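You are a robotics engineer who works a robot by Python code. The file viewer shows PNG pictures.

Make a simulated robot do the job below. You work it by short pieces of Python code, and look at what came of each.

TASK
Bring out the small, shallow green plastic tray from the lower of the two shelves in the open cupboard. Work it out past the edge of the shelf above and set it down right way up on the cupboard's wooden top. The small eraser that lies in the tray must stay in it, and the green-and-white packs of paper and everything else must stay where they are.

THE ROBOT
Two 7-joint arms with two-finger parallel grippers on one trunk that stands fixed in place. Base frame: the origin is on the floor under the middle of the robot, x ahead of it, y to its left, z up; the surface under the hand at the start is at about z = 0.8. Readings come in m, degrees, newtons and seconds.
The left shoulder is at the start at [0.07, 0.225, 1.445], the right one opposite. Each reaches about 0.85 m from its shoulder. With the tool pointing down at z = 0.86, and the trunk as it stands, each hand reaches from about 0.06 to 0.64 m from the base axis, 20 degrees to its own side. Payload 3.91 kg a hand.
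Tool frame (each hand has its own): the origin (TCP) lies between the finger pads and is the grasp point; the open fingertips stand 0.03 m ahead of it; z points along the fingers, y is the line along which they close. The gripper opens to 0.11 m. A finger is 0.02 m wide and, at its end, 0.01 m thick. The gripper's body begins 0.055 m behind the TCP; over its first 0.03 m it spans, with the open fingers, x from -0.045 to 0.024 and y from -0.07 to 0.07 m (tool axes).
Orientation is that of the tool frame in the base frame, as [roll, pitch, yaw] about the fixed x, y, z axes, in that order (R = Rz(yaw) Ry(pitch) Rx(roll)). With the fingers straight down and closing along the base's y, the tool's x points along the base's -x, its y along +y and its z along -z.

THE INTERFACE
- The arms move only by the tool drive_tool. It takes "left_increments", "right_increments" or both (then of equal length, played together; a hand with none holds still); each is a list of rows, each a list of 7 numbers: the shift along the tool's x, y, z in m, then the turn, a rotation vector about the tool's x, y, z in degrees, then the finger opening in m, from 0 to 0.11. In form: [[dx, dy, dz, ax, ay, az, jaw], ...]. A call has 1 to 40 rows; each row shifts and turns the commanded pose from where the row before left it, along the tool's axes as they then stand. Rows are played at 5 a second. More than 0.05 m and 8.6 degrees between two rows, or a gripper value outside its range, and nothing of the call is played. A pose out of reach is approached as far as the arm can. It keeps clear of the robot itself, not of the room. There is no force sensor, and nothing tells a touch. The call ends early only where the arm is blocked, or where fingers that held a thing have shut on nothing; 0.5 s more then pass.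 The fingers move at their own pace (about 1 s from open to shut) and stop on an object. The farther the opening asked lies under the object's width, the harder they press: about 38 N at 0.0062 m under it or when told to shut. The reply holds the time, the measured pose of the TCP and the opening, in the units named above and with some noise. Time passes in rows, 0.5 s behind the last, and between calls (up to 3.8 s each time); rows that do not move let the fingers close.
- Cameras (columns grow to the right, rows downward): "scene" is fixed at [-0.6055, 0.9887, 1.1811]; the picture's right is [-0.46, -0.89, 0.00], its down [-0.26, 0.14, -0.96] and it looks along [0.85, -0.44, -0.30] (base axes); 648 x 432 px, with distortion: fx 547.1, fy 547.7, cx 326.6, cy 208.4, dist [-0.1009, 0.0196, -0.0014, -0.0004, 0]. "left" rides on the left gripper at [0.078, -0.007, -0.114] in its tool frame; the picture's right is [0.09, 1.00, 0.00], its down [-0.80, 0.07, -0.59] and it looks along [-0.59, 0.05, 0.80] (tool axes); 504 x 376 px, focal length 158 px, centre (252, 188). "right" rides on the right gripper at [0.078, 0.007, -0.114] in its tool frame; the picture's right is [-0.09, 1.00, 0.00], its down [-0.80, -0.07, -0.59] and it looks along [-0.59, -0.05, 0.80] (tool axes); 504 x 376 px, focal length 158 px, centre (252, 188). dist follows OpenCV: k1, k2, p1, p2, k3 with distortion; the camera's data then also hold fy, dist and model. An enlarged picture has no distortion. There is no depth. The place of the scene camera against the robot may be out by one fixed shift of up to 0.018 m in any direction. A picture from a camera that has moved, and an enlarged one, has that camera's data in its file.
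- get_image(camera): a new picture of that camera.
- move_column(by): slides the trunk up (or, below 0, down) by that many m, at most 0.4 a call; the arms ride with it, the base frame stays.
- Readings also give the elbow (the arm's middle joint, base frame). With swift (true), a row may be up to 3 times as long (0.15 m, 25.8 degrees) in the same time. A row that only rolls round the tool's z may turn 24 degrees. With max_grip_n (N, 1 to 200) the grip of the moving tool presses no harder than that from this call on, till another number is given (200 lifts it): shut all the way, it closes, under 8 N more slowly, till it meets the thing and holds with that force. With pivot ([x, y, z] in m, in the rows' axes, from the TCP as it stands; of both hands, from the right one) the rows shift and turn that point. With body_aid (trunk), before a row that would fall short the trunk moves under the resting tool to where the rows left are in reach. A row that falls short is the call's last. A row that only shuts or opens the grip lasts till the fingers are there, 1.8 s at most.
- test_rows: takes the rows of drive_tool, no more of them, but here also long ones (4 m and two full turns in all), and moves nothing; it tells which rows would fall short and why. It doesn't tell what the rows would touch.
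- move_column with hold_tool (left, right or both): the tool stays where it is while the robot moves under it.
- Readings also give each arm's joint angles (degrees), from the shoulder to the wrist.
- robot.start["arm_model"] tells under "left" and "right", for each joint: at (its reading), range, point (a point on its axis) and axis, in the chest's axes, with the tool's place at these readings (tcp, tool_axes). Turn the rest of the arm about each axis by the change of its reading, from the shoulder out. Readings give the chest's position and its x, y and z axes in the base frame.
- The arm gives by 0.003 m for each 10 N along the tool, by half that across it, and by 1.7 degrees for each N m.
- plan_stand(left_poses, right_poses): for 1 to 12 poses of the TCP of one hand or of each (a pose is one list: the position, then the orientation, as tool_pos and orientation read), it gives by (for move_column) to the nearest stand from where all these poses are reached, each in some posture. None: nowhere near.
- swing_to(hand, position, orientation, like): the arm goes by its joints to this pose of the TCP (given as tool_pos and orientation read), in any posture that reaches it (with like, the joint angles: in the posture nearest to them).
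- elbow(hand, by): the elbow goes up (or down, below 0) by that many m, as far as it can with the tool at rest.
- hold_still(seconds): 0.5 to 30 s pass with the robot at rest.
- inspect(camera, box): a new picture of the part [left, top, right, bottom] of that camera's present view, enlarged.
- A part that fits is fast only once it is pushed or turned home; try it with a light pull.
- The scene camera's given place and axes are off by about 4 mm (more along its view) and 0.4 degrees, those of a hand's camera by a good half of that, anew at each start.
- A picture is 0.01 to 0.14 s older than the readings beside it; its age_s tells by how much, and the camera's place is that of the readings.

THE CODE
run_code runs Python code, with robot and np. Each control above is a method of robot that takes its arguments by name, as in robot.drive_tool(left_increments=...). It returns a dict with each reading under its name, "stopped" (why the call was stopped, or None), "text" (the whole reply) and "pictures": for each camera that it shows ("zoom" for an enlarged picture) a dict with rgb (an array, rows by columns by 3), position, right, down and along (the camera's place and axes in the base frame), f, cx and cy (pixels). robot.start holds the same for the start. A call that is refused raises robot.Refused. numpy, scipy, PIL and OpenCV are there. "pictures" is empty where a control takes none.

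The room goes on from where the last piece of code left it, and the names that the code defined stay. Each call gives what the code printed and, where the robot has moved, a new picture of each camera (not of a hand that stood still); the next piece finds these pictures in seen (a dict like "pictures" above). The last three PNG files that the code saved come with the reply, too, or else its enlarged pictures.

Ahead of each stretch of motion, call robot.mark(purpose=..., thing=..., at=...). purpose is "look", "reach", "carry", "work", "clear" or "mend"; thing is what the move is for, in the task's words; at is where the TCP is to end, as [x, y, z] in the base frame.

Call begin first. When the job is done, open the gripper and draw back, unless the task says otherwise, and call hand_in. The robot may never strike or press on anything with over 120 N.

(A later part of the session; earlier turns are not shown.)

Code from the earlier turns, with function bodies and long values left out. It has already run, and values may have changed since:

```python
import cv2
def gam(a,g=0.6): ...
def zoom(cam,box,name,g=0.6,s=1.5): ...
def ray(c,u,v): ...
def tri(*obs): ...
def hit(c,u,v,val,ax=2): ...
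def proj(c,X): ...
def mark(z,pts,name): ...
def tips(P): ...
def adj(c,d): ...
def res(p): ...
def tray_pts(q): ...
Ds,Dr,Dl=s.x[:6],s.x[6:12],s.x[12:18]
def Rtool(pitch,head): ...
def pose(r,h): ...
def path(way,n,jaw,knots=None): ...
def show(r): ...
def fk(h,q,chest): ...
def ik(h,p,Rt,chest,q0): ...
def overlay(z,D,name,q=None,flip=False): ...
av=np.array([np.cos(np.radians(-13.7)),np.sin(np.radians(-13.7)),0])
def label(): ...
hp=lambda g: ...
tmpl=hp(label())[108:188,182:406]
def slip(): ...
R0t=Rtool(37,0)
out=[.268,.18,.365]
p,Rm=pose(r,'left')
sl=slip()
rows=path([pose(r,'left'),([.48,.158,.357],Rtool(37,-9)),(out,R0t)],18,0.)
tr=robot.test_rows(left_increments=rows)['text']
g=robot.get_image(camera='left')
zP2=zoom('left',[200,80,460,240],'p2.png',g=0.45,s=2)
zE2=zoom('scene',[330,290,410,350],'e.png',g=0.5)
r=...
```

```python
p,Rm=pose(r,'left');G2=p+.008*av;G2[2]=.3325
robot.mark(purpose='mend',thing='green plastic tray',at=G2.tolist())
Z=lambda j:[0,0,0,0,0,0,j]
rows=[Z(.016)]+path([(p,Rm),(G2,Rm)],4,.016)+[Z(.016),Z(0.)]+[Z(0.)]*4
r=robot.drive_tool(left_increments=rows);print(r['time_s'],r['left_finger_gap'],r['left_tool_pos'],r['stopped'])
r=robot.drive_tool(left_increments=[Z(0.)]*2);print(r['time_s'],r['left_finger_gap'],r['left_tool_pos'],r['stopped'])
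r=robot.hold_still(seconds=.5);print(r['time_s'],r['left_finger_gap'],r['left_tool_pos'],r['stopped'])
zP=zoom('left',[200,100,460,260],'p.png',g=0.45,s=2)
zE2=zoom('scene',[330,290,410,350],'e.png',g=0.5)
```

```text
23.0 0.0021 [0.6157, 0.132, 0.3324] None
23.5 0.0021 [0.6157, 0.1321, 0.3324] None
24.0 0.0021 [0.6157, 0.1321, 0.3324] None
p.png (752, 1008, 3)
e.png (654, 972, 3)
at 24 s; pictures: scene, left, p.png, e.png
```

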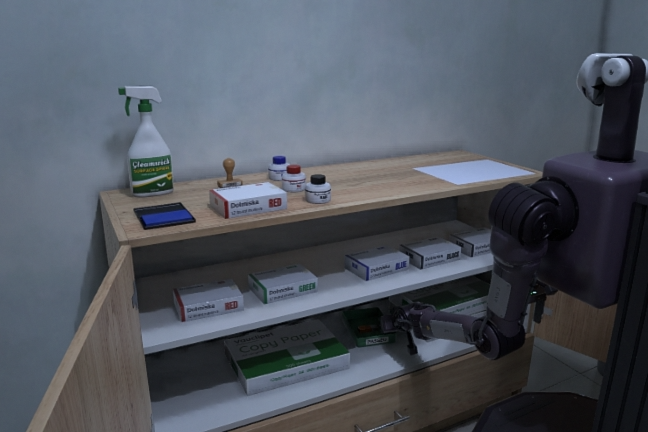

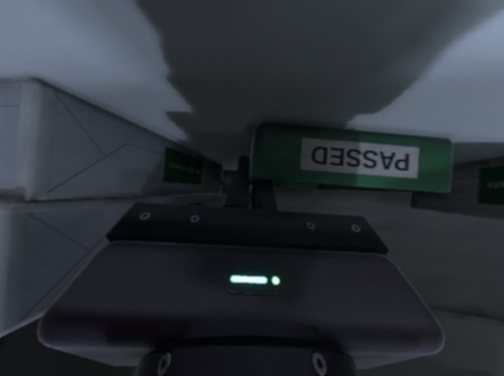

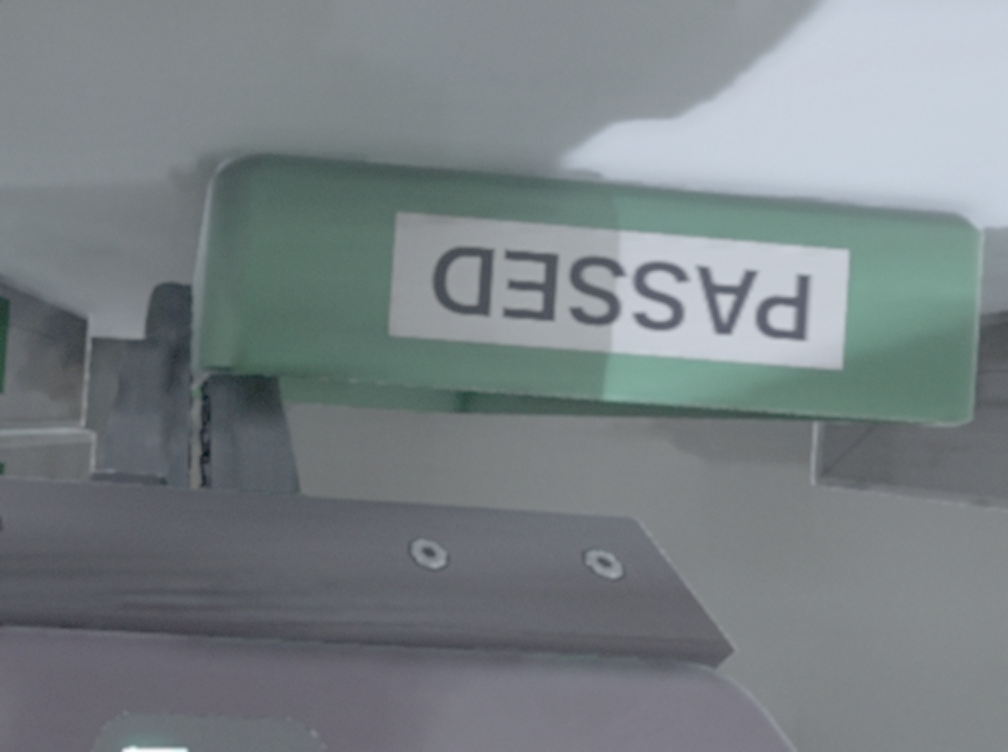

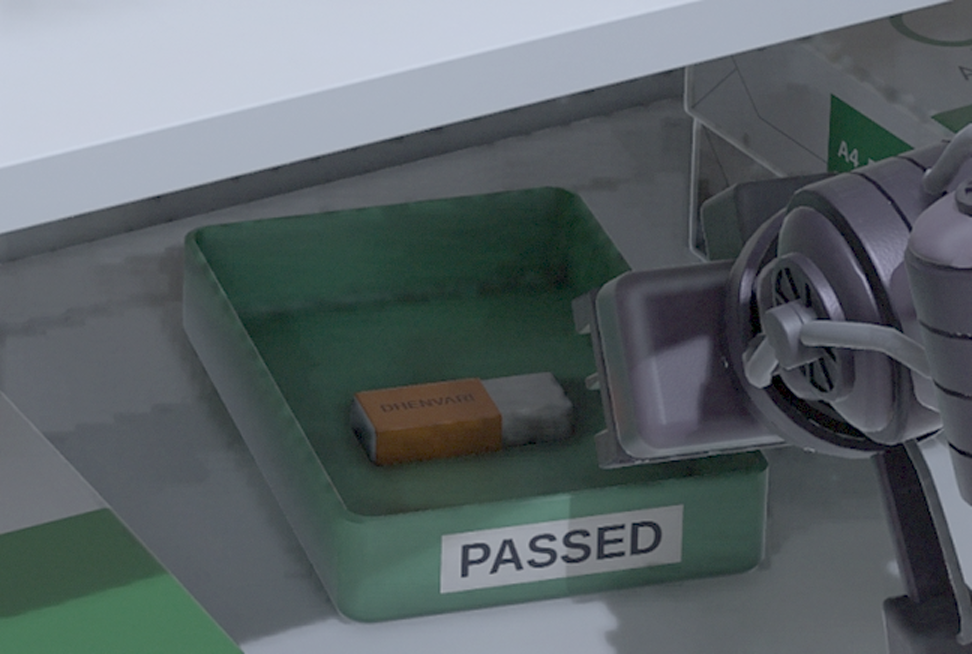

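```python
zgrasp=r['left_tool_pos'][2]
tmpl=hp(label())[108:188,182:406]
robot.mark(purpose='carry',thing='green plastic tray',at=out)
p,Rm=pose(r,'left')
r=robot.drive_tool(left_increments=path([(p,Rm),(p-.008*av+[0,0,.012],Rm)],5,0.));print(r['time_s'],r['left_finger_gap'],r['left_tool_pos'],r['left_orientation'],r['stopped'])
print(slip())
zP=zoom('left',[200,100,460,260],'p.png',g=0.45,s=2)
zE2=zoom('scene',[330,290,410,350],'e.png',g=0.5)
```

```text
25.3 0.0021 [0.6074, 0.1322, 0.3438] [-179.8, 52.9, 166.4] None
(0.9946401119232178, 0, 0)
p.png (752, 1008, 3)
e.png (654, 972, 3)
at 25 s; pictures: scene, left, p.png, e.png
```

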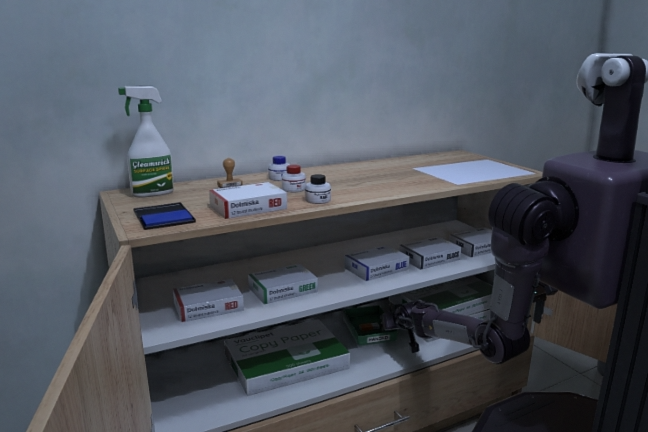

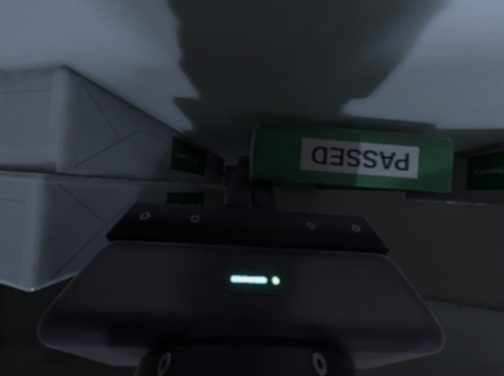

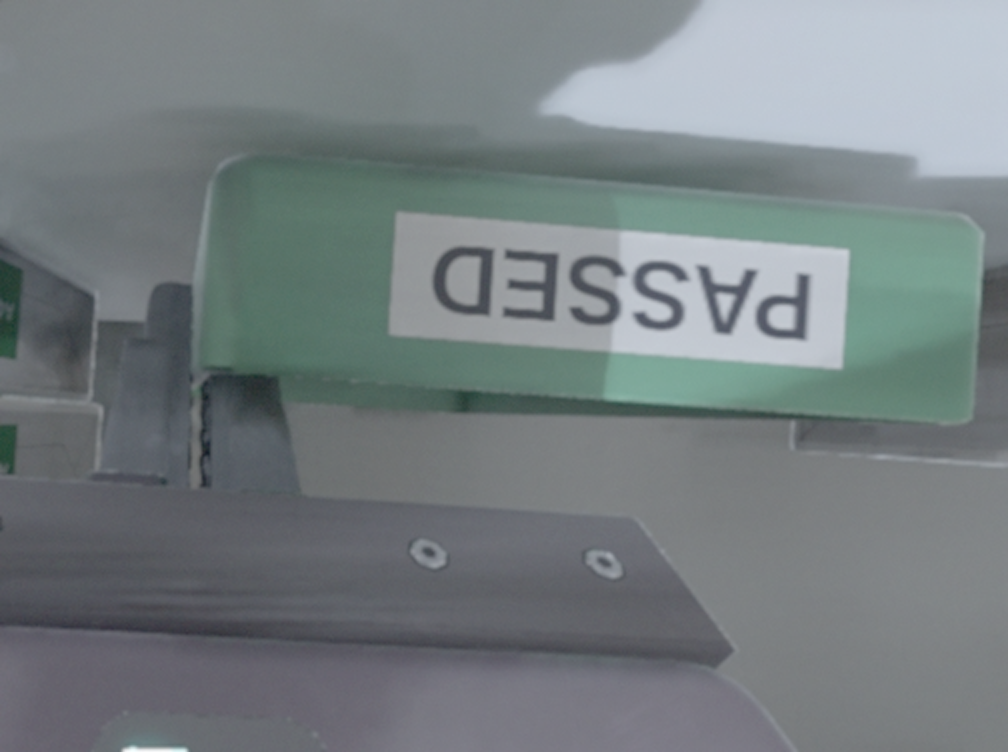

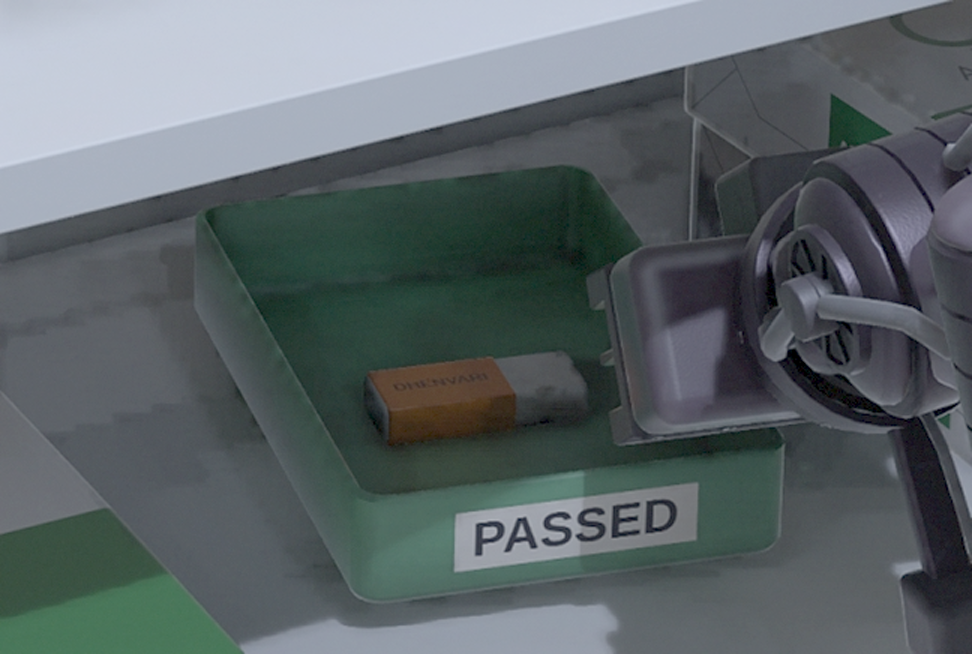

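```python
out=[.275,.175,.365]
robot.mark(purpose='carry',thing='green plastic tray',at=out)
rows=path([pose(r,'left'),([.48,.156,.355],Rtool(37,-9)),(out,R0t)],18,0.)
tr=robot.test_rows(left_increments=rows)['text'];print(tr)
if 'every row' in tr:
    r=robot.drive_tool(left_increments=rows);show(r);print(slip())
zR=zoom('scene',[380,290,560,420],'r.png',g=0.55)
zQ=zoom('right',[304,60,504,230],'q.png',g=0.55,s=2)
```

```text
every row is in reach
{'stopped': None, 'time_s': 29.4, 'left_tool_pos': [0.2739, 0.1758, 0.3646], 'left_orientation': [179.4, 53.1, 179.8], 'left_finger_gap': 0.0021, 'left_joint angles': [-57.7, -8.1, -4.6, 114.8, 1.8, -4.2, -9.5], 'left_elbow': [-0.1668, 0.1773, 0.6914], 'right_tool_pos': [0.3342, -0.1204, 0.4311], 'right_orientation': [180.0, -0.1, 180.0], 'right_finger_gap': 0.1101, 'right_joint angles': [-16.8, 6.9, -21.0, 119.0, 1.5, -100.9, 20.7], 'right_elbow': [-0.0002, -0.2553, 0.5732], "left joints allow a turn about the tool's z of": [190.0, -10.0], 'trunk travel left (down, up)': [-0.36, 0.58], 'chest position': [0.0005, -0.0009, 0.8644], 'chest axes': [[1.0, 0.0, -0.0009], [0.0, 1.0, 0.0], [0.0009, 0.0, 1.0]]}
(0.9771956205368042, 0, 0)
r.png (654, 972, 3)
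q.png (752, 1008, 3)
at 29 s; pictures: scene, left, r.png, q.png
```

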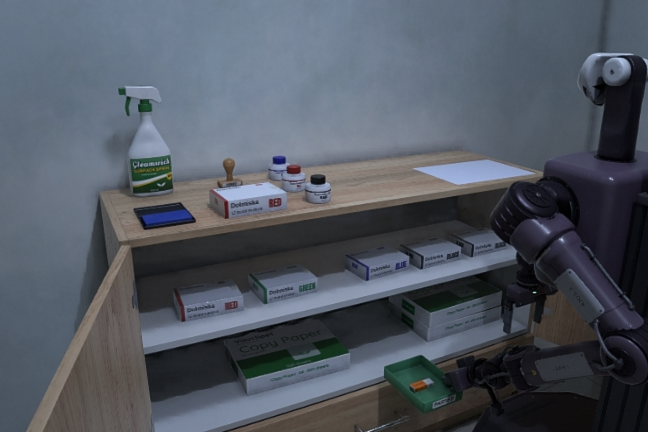

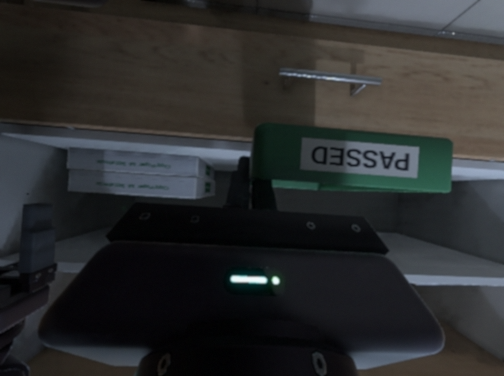

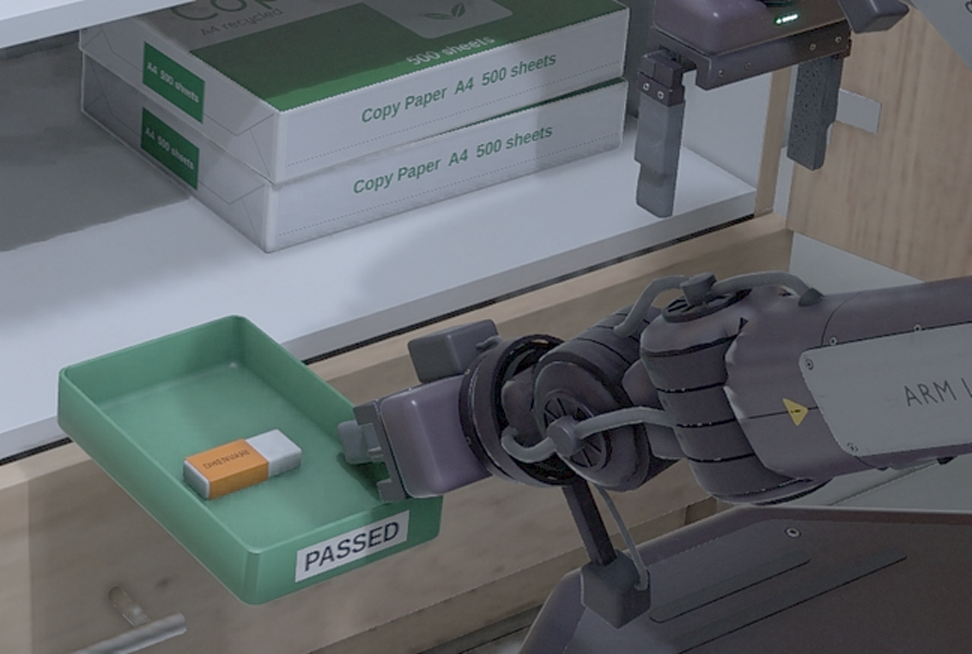

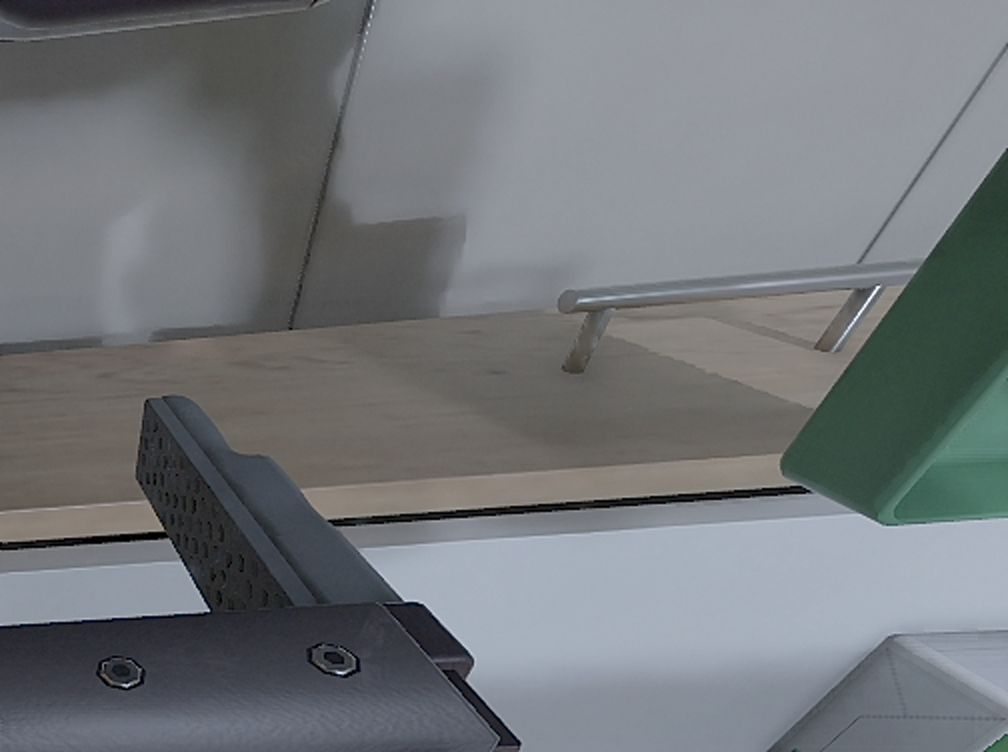

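```python
R_=adj(zR,Ds)
far=tri((R_,241,317),(zQ,886,522));fl=hit(R_,61,371,far[0][2]);print(far,fl)
if max(far[0][0],fl[0])<.42:
    robot.mark(purpose='carry',thing='green plastic tray',at=[.274,.176,.885])
    r=robot.move_column(by=.4);print(r['time_s'],r['left_finger_gap'],r['left_tool_pos'],r['stopped'])
    if r['stopped'] is None:
        r=robot.move_column(by=.12);show(r);print(slip())
    zR=zoom('scene',[330,100,570,240],'r.png',g=0.7)
```

```text
(array([0.3995, 0.1804, 0.3657]), [0.0001, 0.0001]) [0.4019 0.298  0.3657]
34.7 0.0021 [0.2744, 0.1777, 0.7629] None
{'stopped': None, 'time_s': 36.7, 'left_tool_pos': [0.2758, 0.1769, 0.8825], 'left_orientation': [179.4, 53.1, 179.9], 'left_finger_gap': 0.0021, 'left_joint angles': [-57.6, -8.5, -4.2, 114.6, 1.4, -4.1, -9.6], 'left_elbow': [-0.1711, 0.1786, 1.2101], 'right_tool_pos': [0.3333, -0.1204, 0.9499], 'right_orientation': [180.0, -0.2, 180.0], 'right_finger_gap': 0.1101, 'right_joint angles': [-16.8, 7.0, -21.1, 118.9, 1.6, -100.8, 20.6], 'right_elbow': [-0.0008, -0.2545, 1.0955], 'trunk travel left (down, up)': [-0.88, 0.06], 'chest position': [0.0017, -0.0013, 1.3844], 'chest axes': [[1.0, 0.0, -0.0009], [0.0, 1.0, 0.0], [0.0009, 0.0, 1.0]]}
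(0.9710047245025635, 0, 0)
r.png (654, 972, 3)
at 37 s; pictures: scene, right, left, r.png
```

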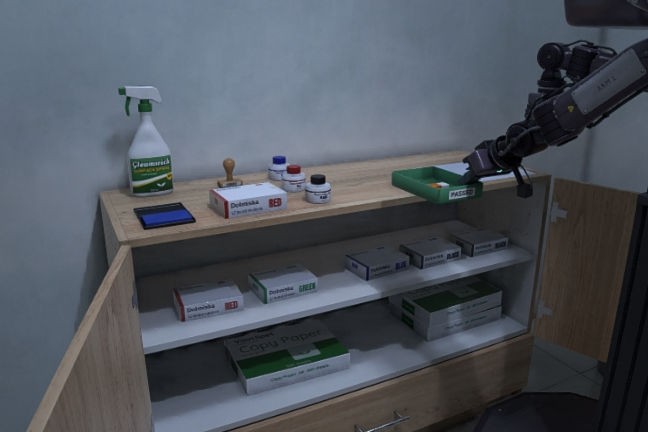

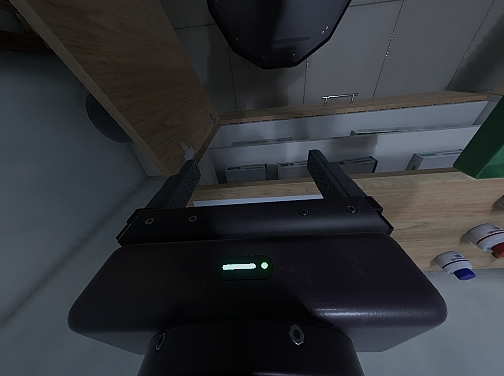

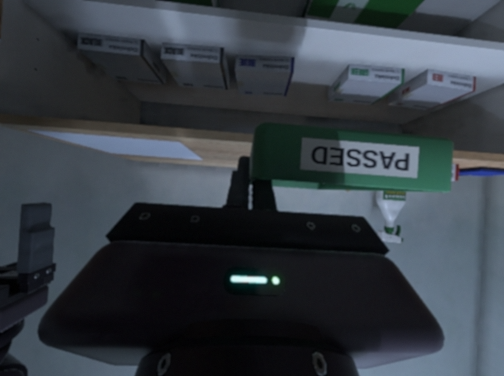

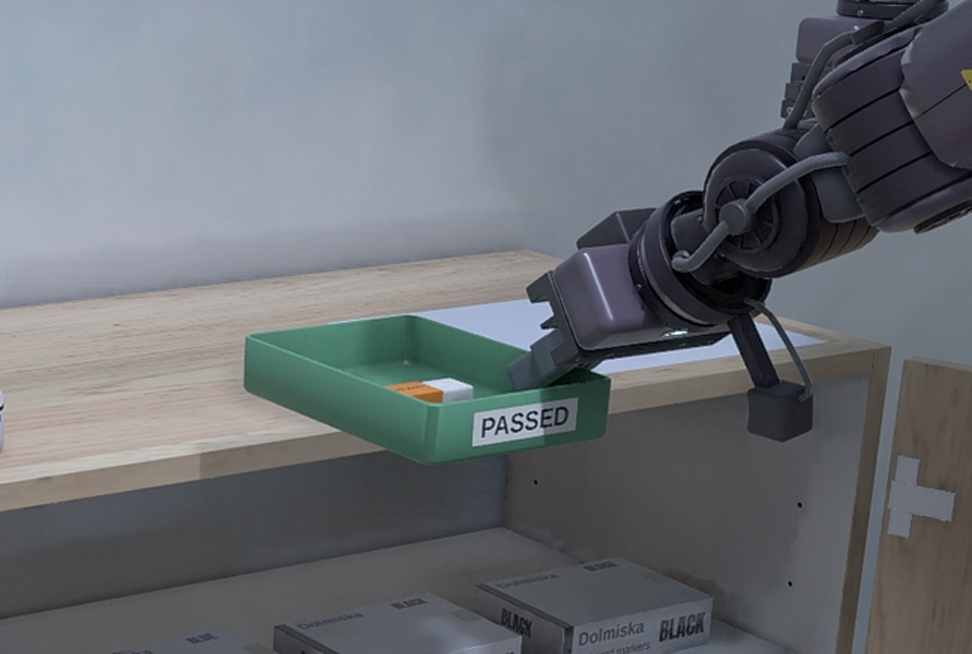

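```python
zS=zoom('left',[130,110,230,185],'s.png',g=0.7,s=2)
for zz in(.798,.802,.806):print(zz,proj(zS,[.4807,.0322,zz]).round(),proj(zS,[.6773,.0338,zz]).round(),proj(zS,[.446,.05,zz]).round())
```

```text
s.png (752, 1008, 3)
0.798 [511. 313.] [746. 491.] [534. 266.]
0.802 [509. 332.] [746. 503.] [533. 287.]
0.806 [508. 351.] [745. 515.] [532. 308.]
at 37 s; pictures: s.png
```

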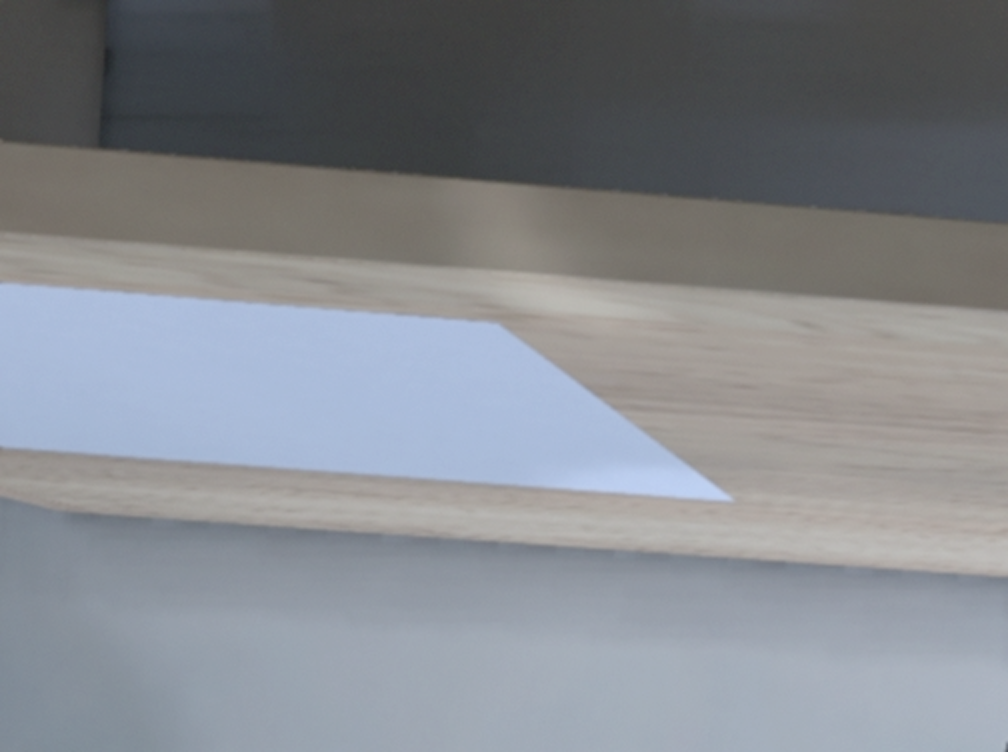

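```python
place=[.56,.158,.8325]
robot.mark(purpose='carry',thing='green plastic tray',at=place)
rows=path([pose(r,'left'),([.48,.163,.874],R0t),([.555,.158,.848],R0t),(place,R0t)],18,0.,knots=[0,.58,.86,1])
tr=robot.test_rows(left_increments=rows)['text'];print(tr)
if 'every row' in tr:
    r=robot.drive_tool(left_increments=rows);show(r);print(slip())
zP=zoom('left',[200,100,460,260],'p.png',g=0.6,s=2)
zR=zoom('scene',[325,135,445,215],'r.png',g=0.7)
```

```text
every row is in reach
{'stopped': None, 'time_s': 41.4, 'left_tool_pos': [0.5586, 0.1557, 0.8353], 'left_orientation': [179.9, 53.1, 179.7], 'left_finger_gap': 0.0021, 'left_joint angles': [-3.3, -8.2, -2.8, 73.6, 6.9, -17.0, -7.5], 'left_elbow': [0.0748, 0.1807, 1.0859], 'right_tool_pos': [0.3343, -0.1211, 0.9514], 'right_orientation': [180.0, -0.1, 180.0], 'right_finger_gap': 0.1101, 'right_joint angles': [-17.0, 7.1, -21.2, 119.3, 1.6, -100.9, 20.8], 'right_elbow': [0.0001, -0.2535, 1.0937], "left joints allow a turn about the tool's z of": [310.0, 0.0], 'trunk travel left (down, up)': [-0.88, 0.06], 'chest position': [0.0028, -0.0006, 1.3839], 'chest axes': [[1.0, 0.0, -0.0022], [0.0, 1.0, 0.0002], [0.0022, -0.0002, 1.0]]}
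(0.989769458770752, 0, 0)
p.png (752, 1008, 3)
r.png (654, 972, 3)
at 41 s; pictures: scene, left, p.png, r.png
```

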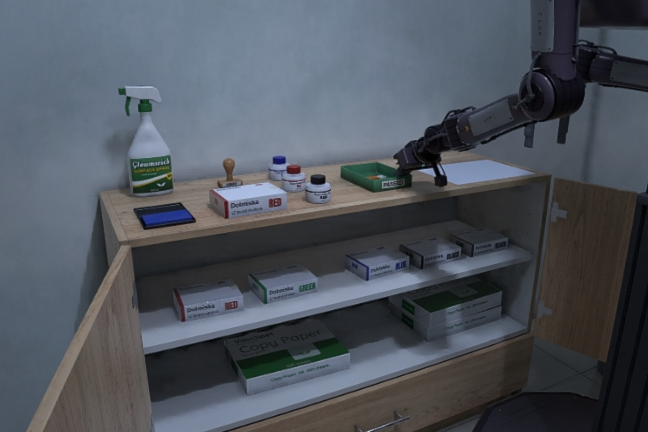

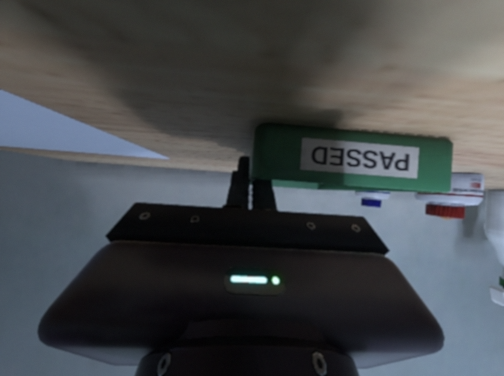

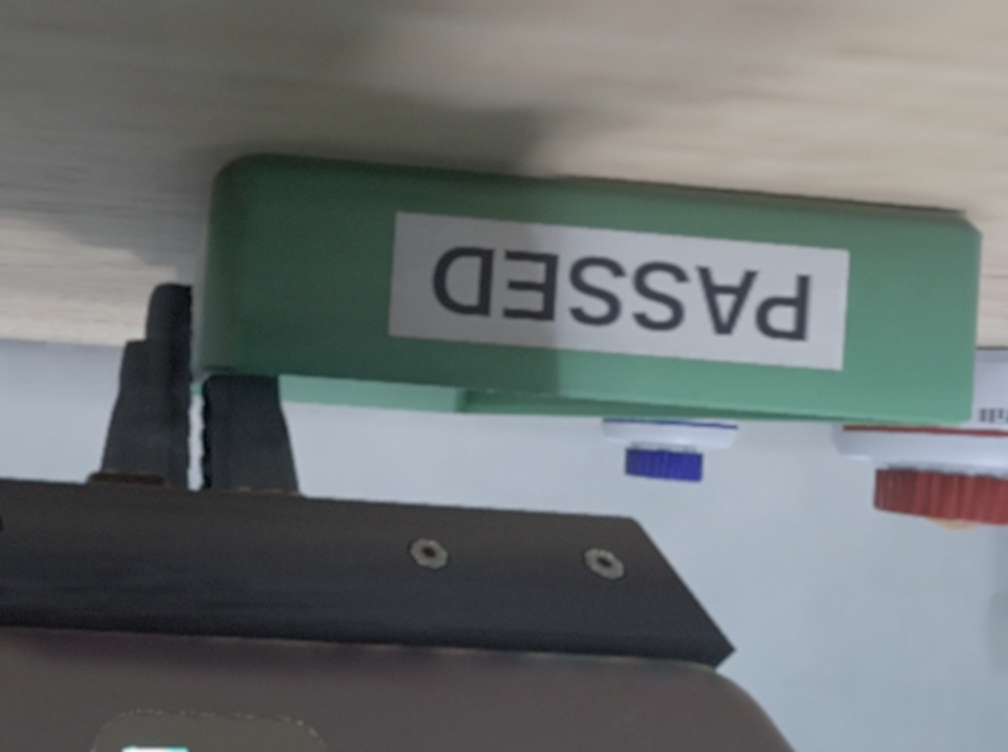

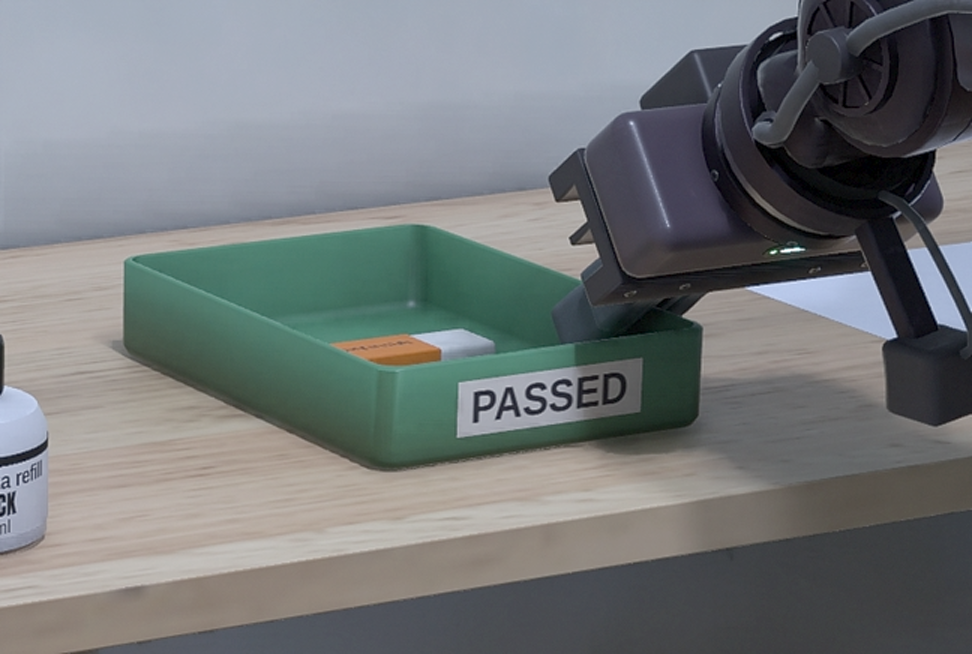

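```python
p,Rm=pose(r,'left');pl=p+[0,0,-.0024]
robot.mark(purpose='carry',thing='green plastic tray',at=pl.tolist())
r=robot.drive_tool(left_increments=path([(p,Rm),(pl,Rm)],2,0.));print(r['time_s'],r['left_finger_gap'],r['left_tool_pos'],r['left_orientation'],r['stopped'],slip())
p,Rm=pose(r,'left');away=p+[-.13,0,.135]
robot.mark(purpose='clear',thing='green plastic tray',at=away.tolist())
r=robot.drive_tool(left_increments=[Z(.028)]);print(r['time_s'],r['left_finger_gap'],r['left_tool_pos'],slip())
if r['left_finger_gap']>.02:
    r=robot.drive_tool(left_increments=path([(p,Rm),(away,Rm)],10,.028));show(r)
zR=zoom('scene',[300,130,450,230],'r.png',g=0.7)
zT=zoom('scene',[60,150,400,432],'d2.png')
zU=zoom('scene',[440,130,648,400],'a2.png')
```

```text
41.9 0.0021 [0.5585, 0.1557, 0.8352] [-180.0, 53.1, 179.8] None (0.9882360696792603, 0, 0)
43.5 0.0283 [0.5595, 0.1557, 0.8311] (0.9660259485244751, 2, 12)
{'stopped': None, 'time_s': 45.8, 'left_tool_pos': [0.4301, 0.1575, 0.9676], 'left_orientation': [-179.7, 53.0, -180.0], 'left_finger_gap': 0.0283, 'left_joint angles': [-33.2, -4.9, -12.2, 118.7, 14.3, -31.8, -11.7], 'left_elbow': [-0.0765, 0.1957, 1.125], 'right_tool_pos': [0.3336, -0.1208, 0.9515], 'right_orientation': [180.0, -0.1, 180.0], 'right_finger_gap': 0.1101, 'right_joint angles': [-16.9, 7.0, -21.2, 119.1, 1.6, -100.8, 20.7], 'right_elbow': [-0.0, -0.2545, 1.0959], "left joints allow a turn about the tool's z of": [260.0, 0.0], 'trunk travel left (down, up)': [-0.88, 0.06], 'chest position': [0.0025, -0.0006, 1.3846], 'chest axes': [[1.0, 0.0, -0.0013], [0.0, 1.0, 0.0002], [0.0013, -0.0002, 1.0]]}
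r.png (654, 972, 3)
d2.png (654, 972, 3)
a2.png (654, 972, 3)
at 46 s; pictures: scene, left, r.png, d2.png, a2.png
```

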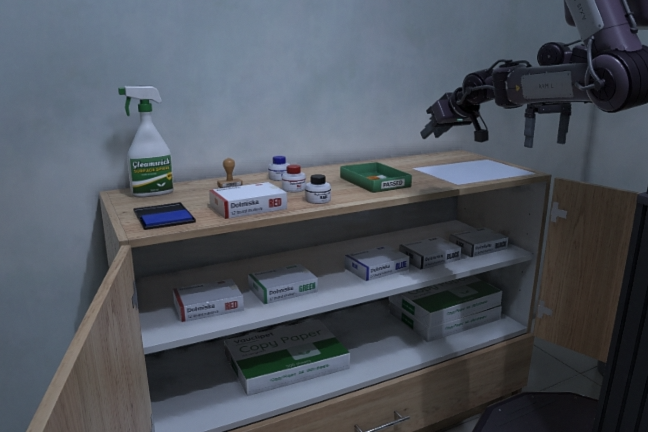

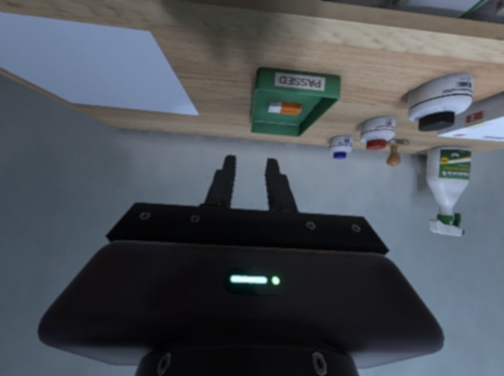

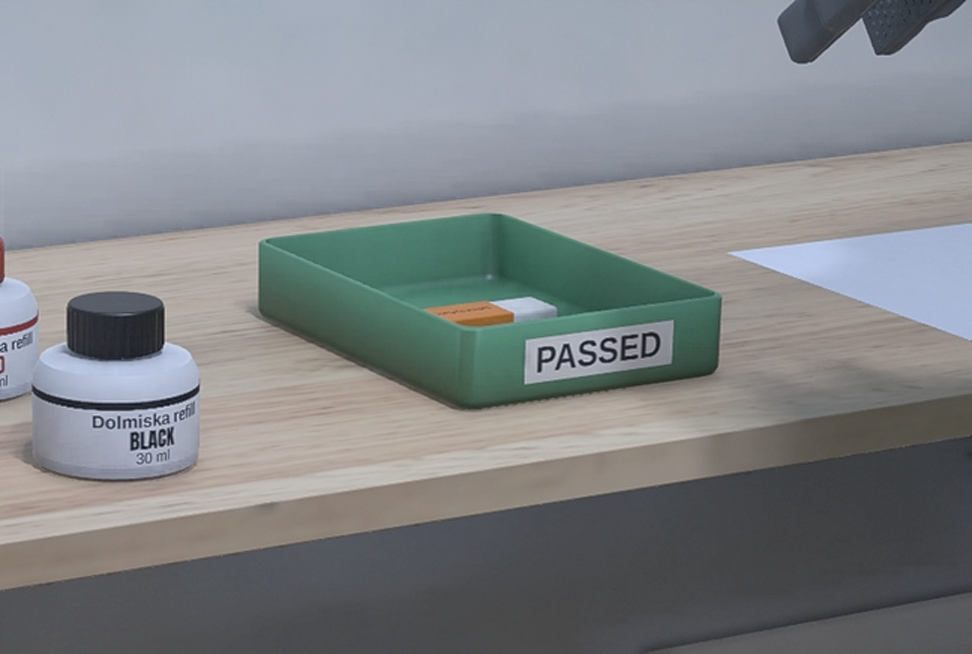

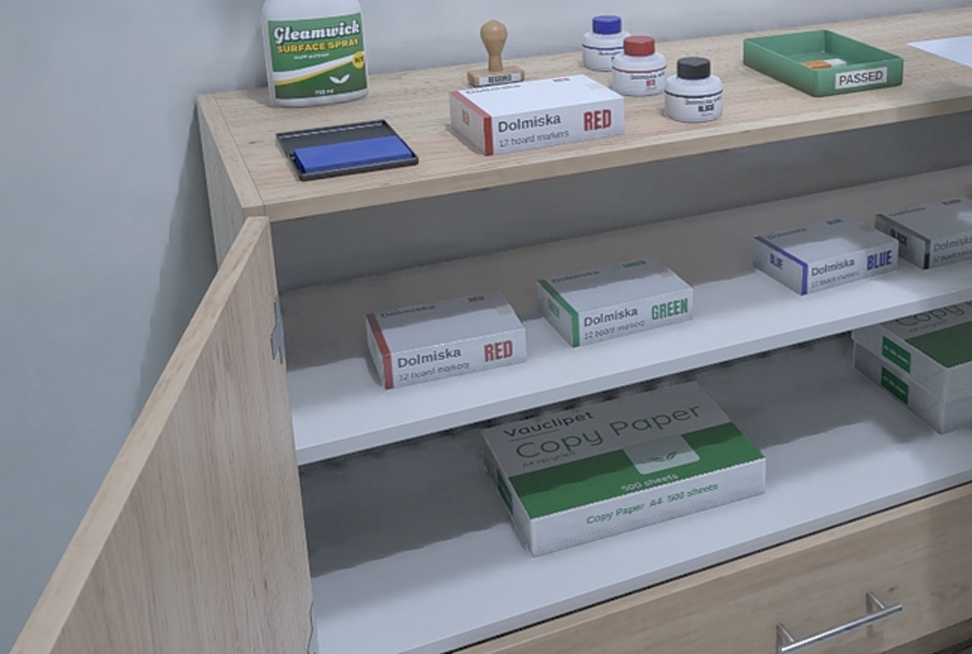

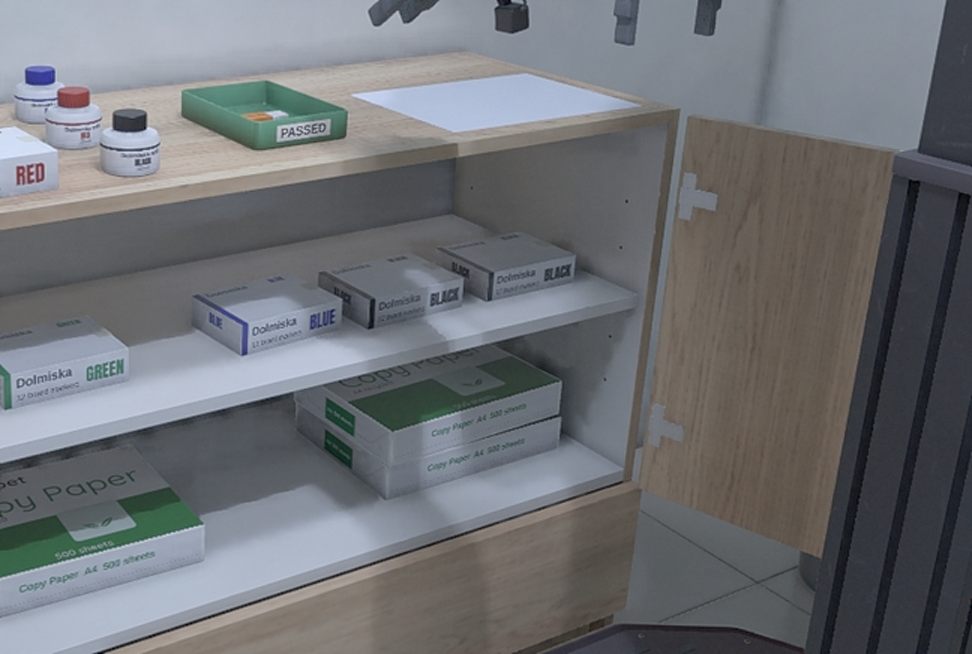

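Request:
hand_in()

```text
Handed in.
```

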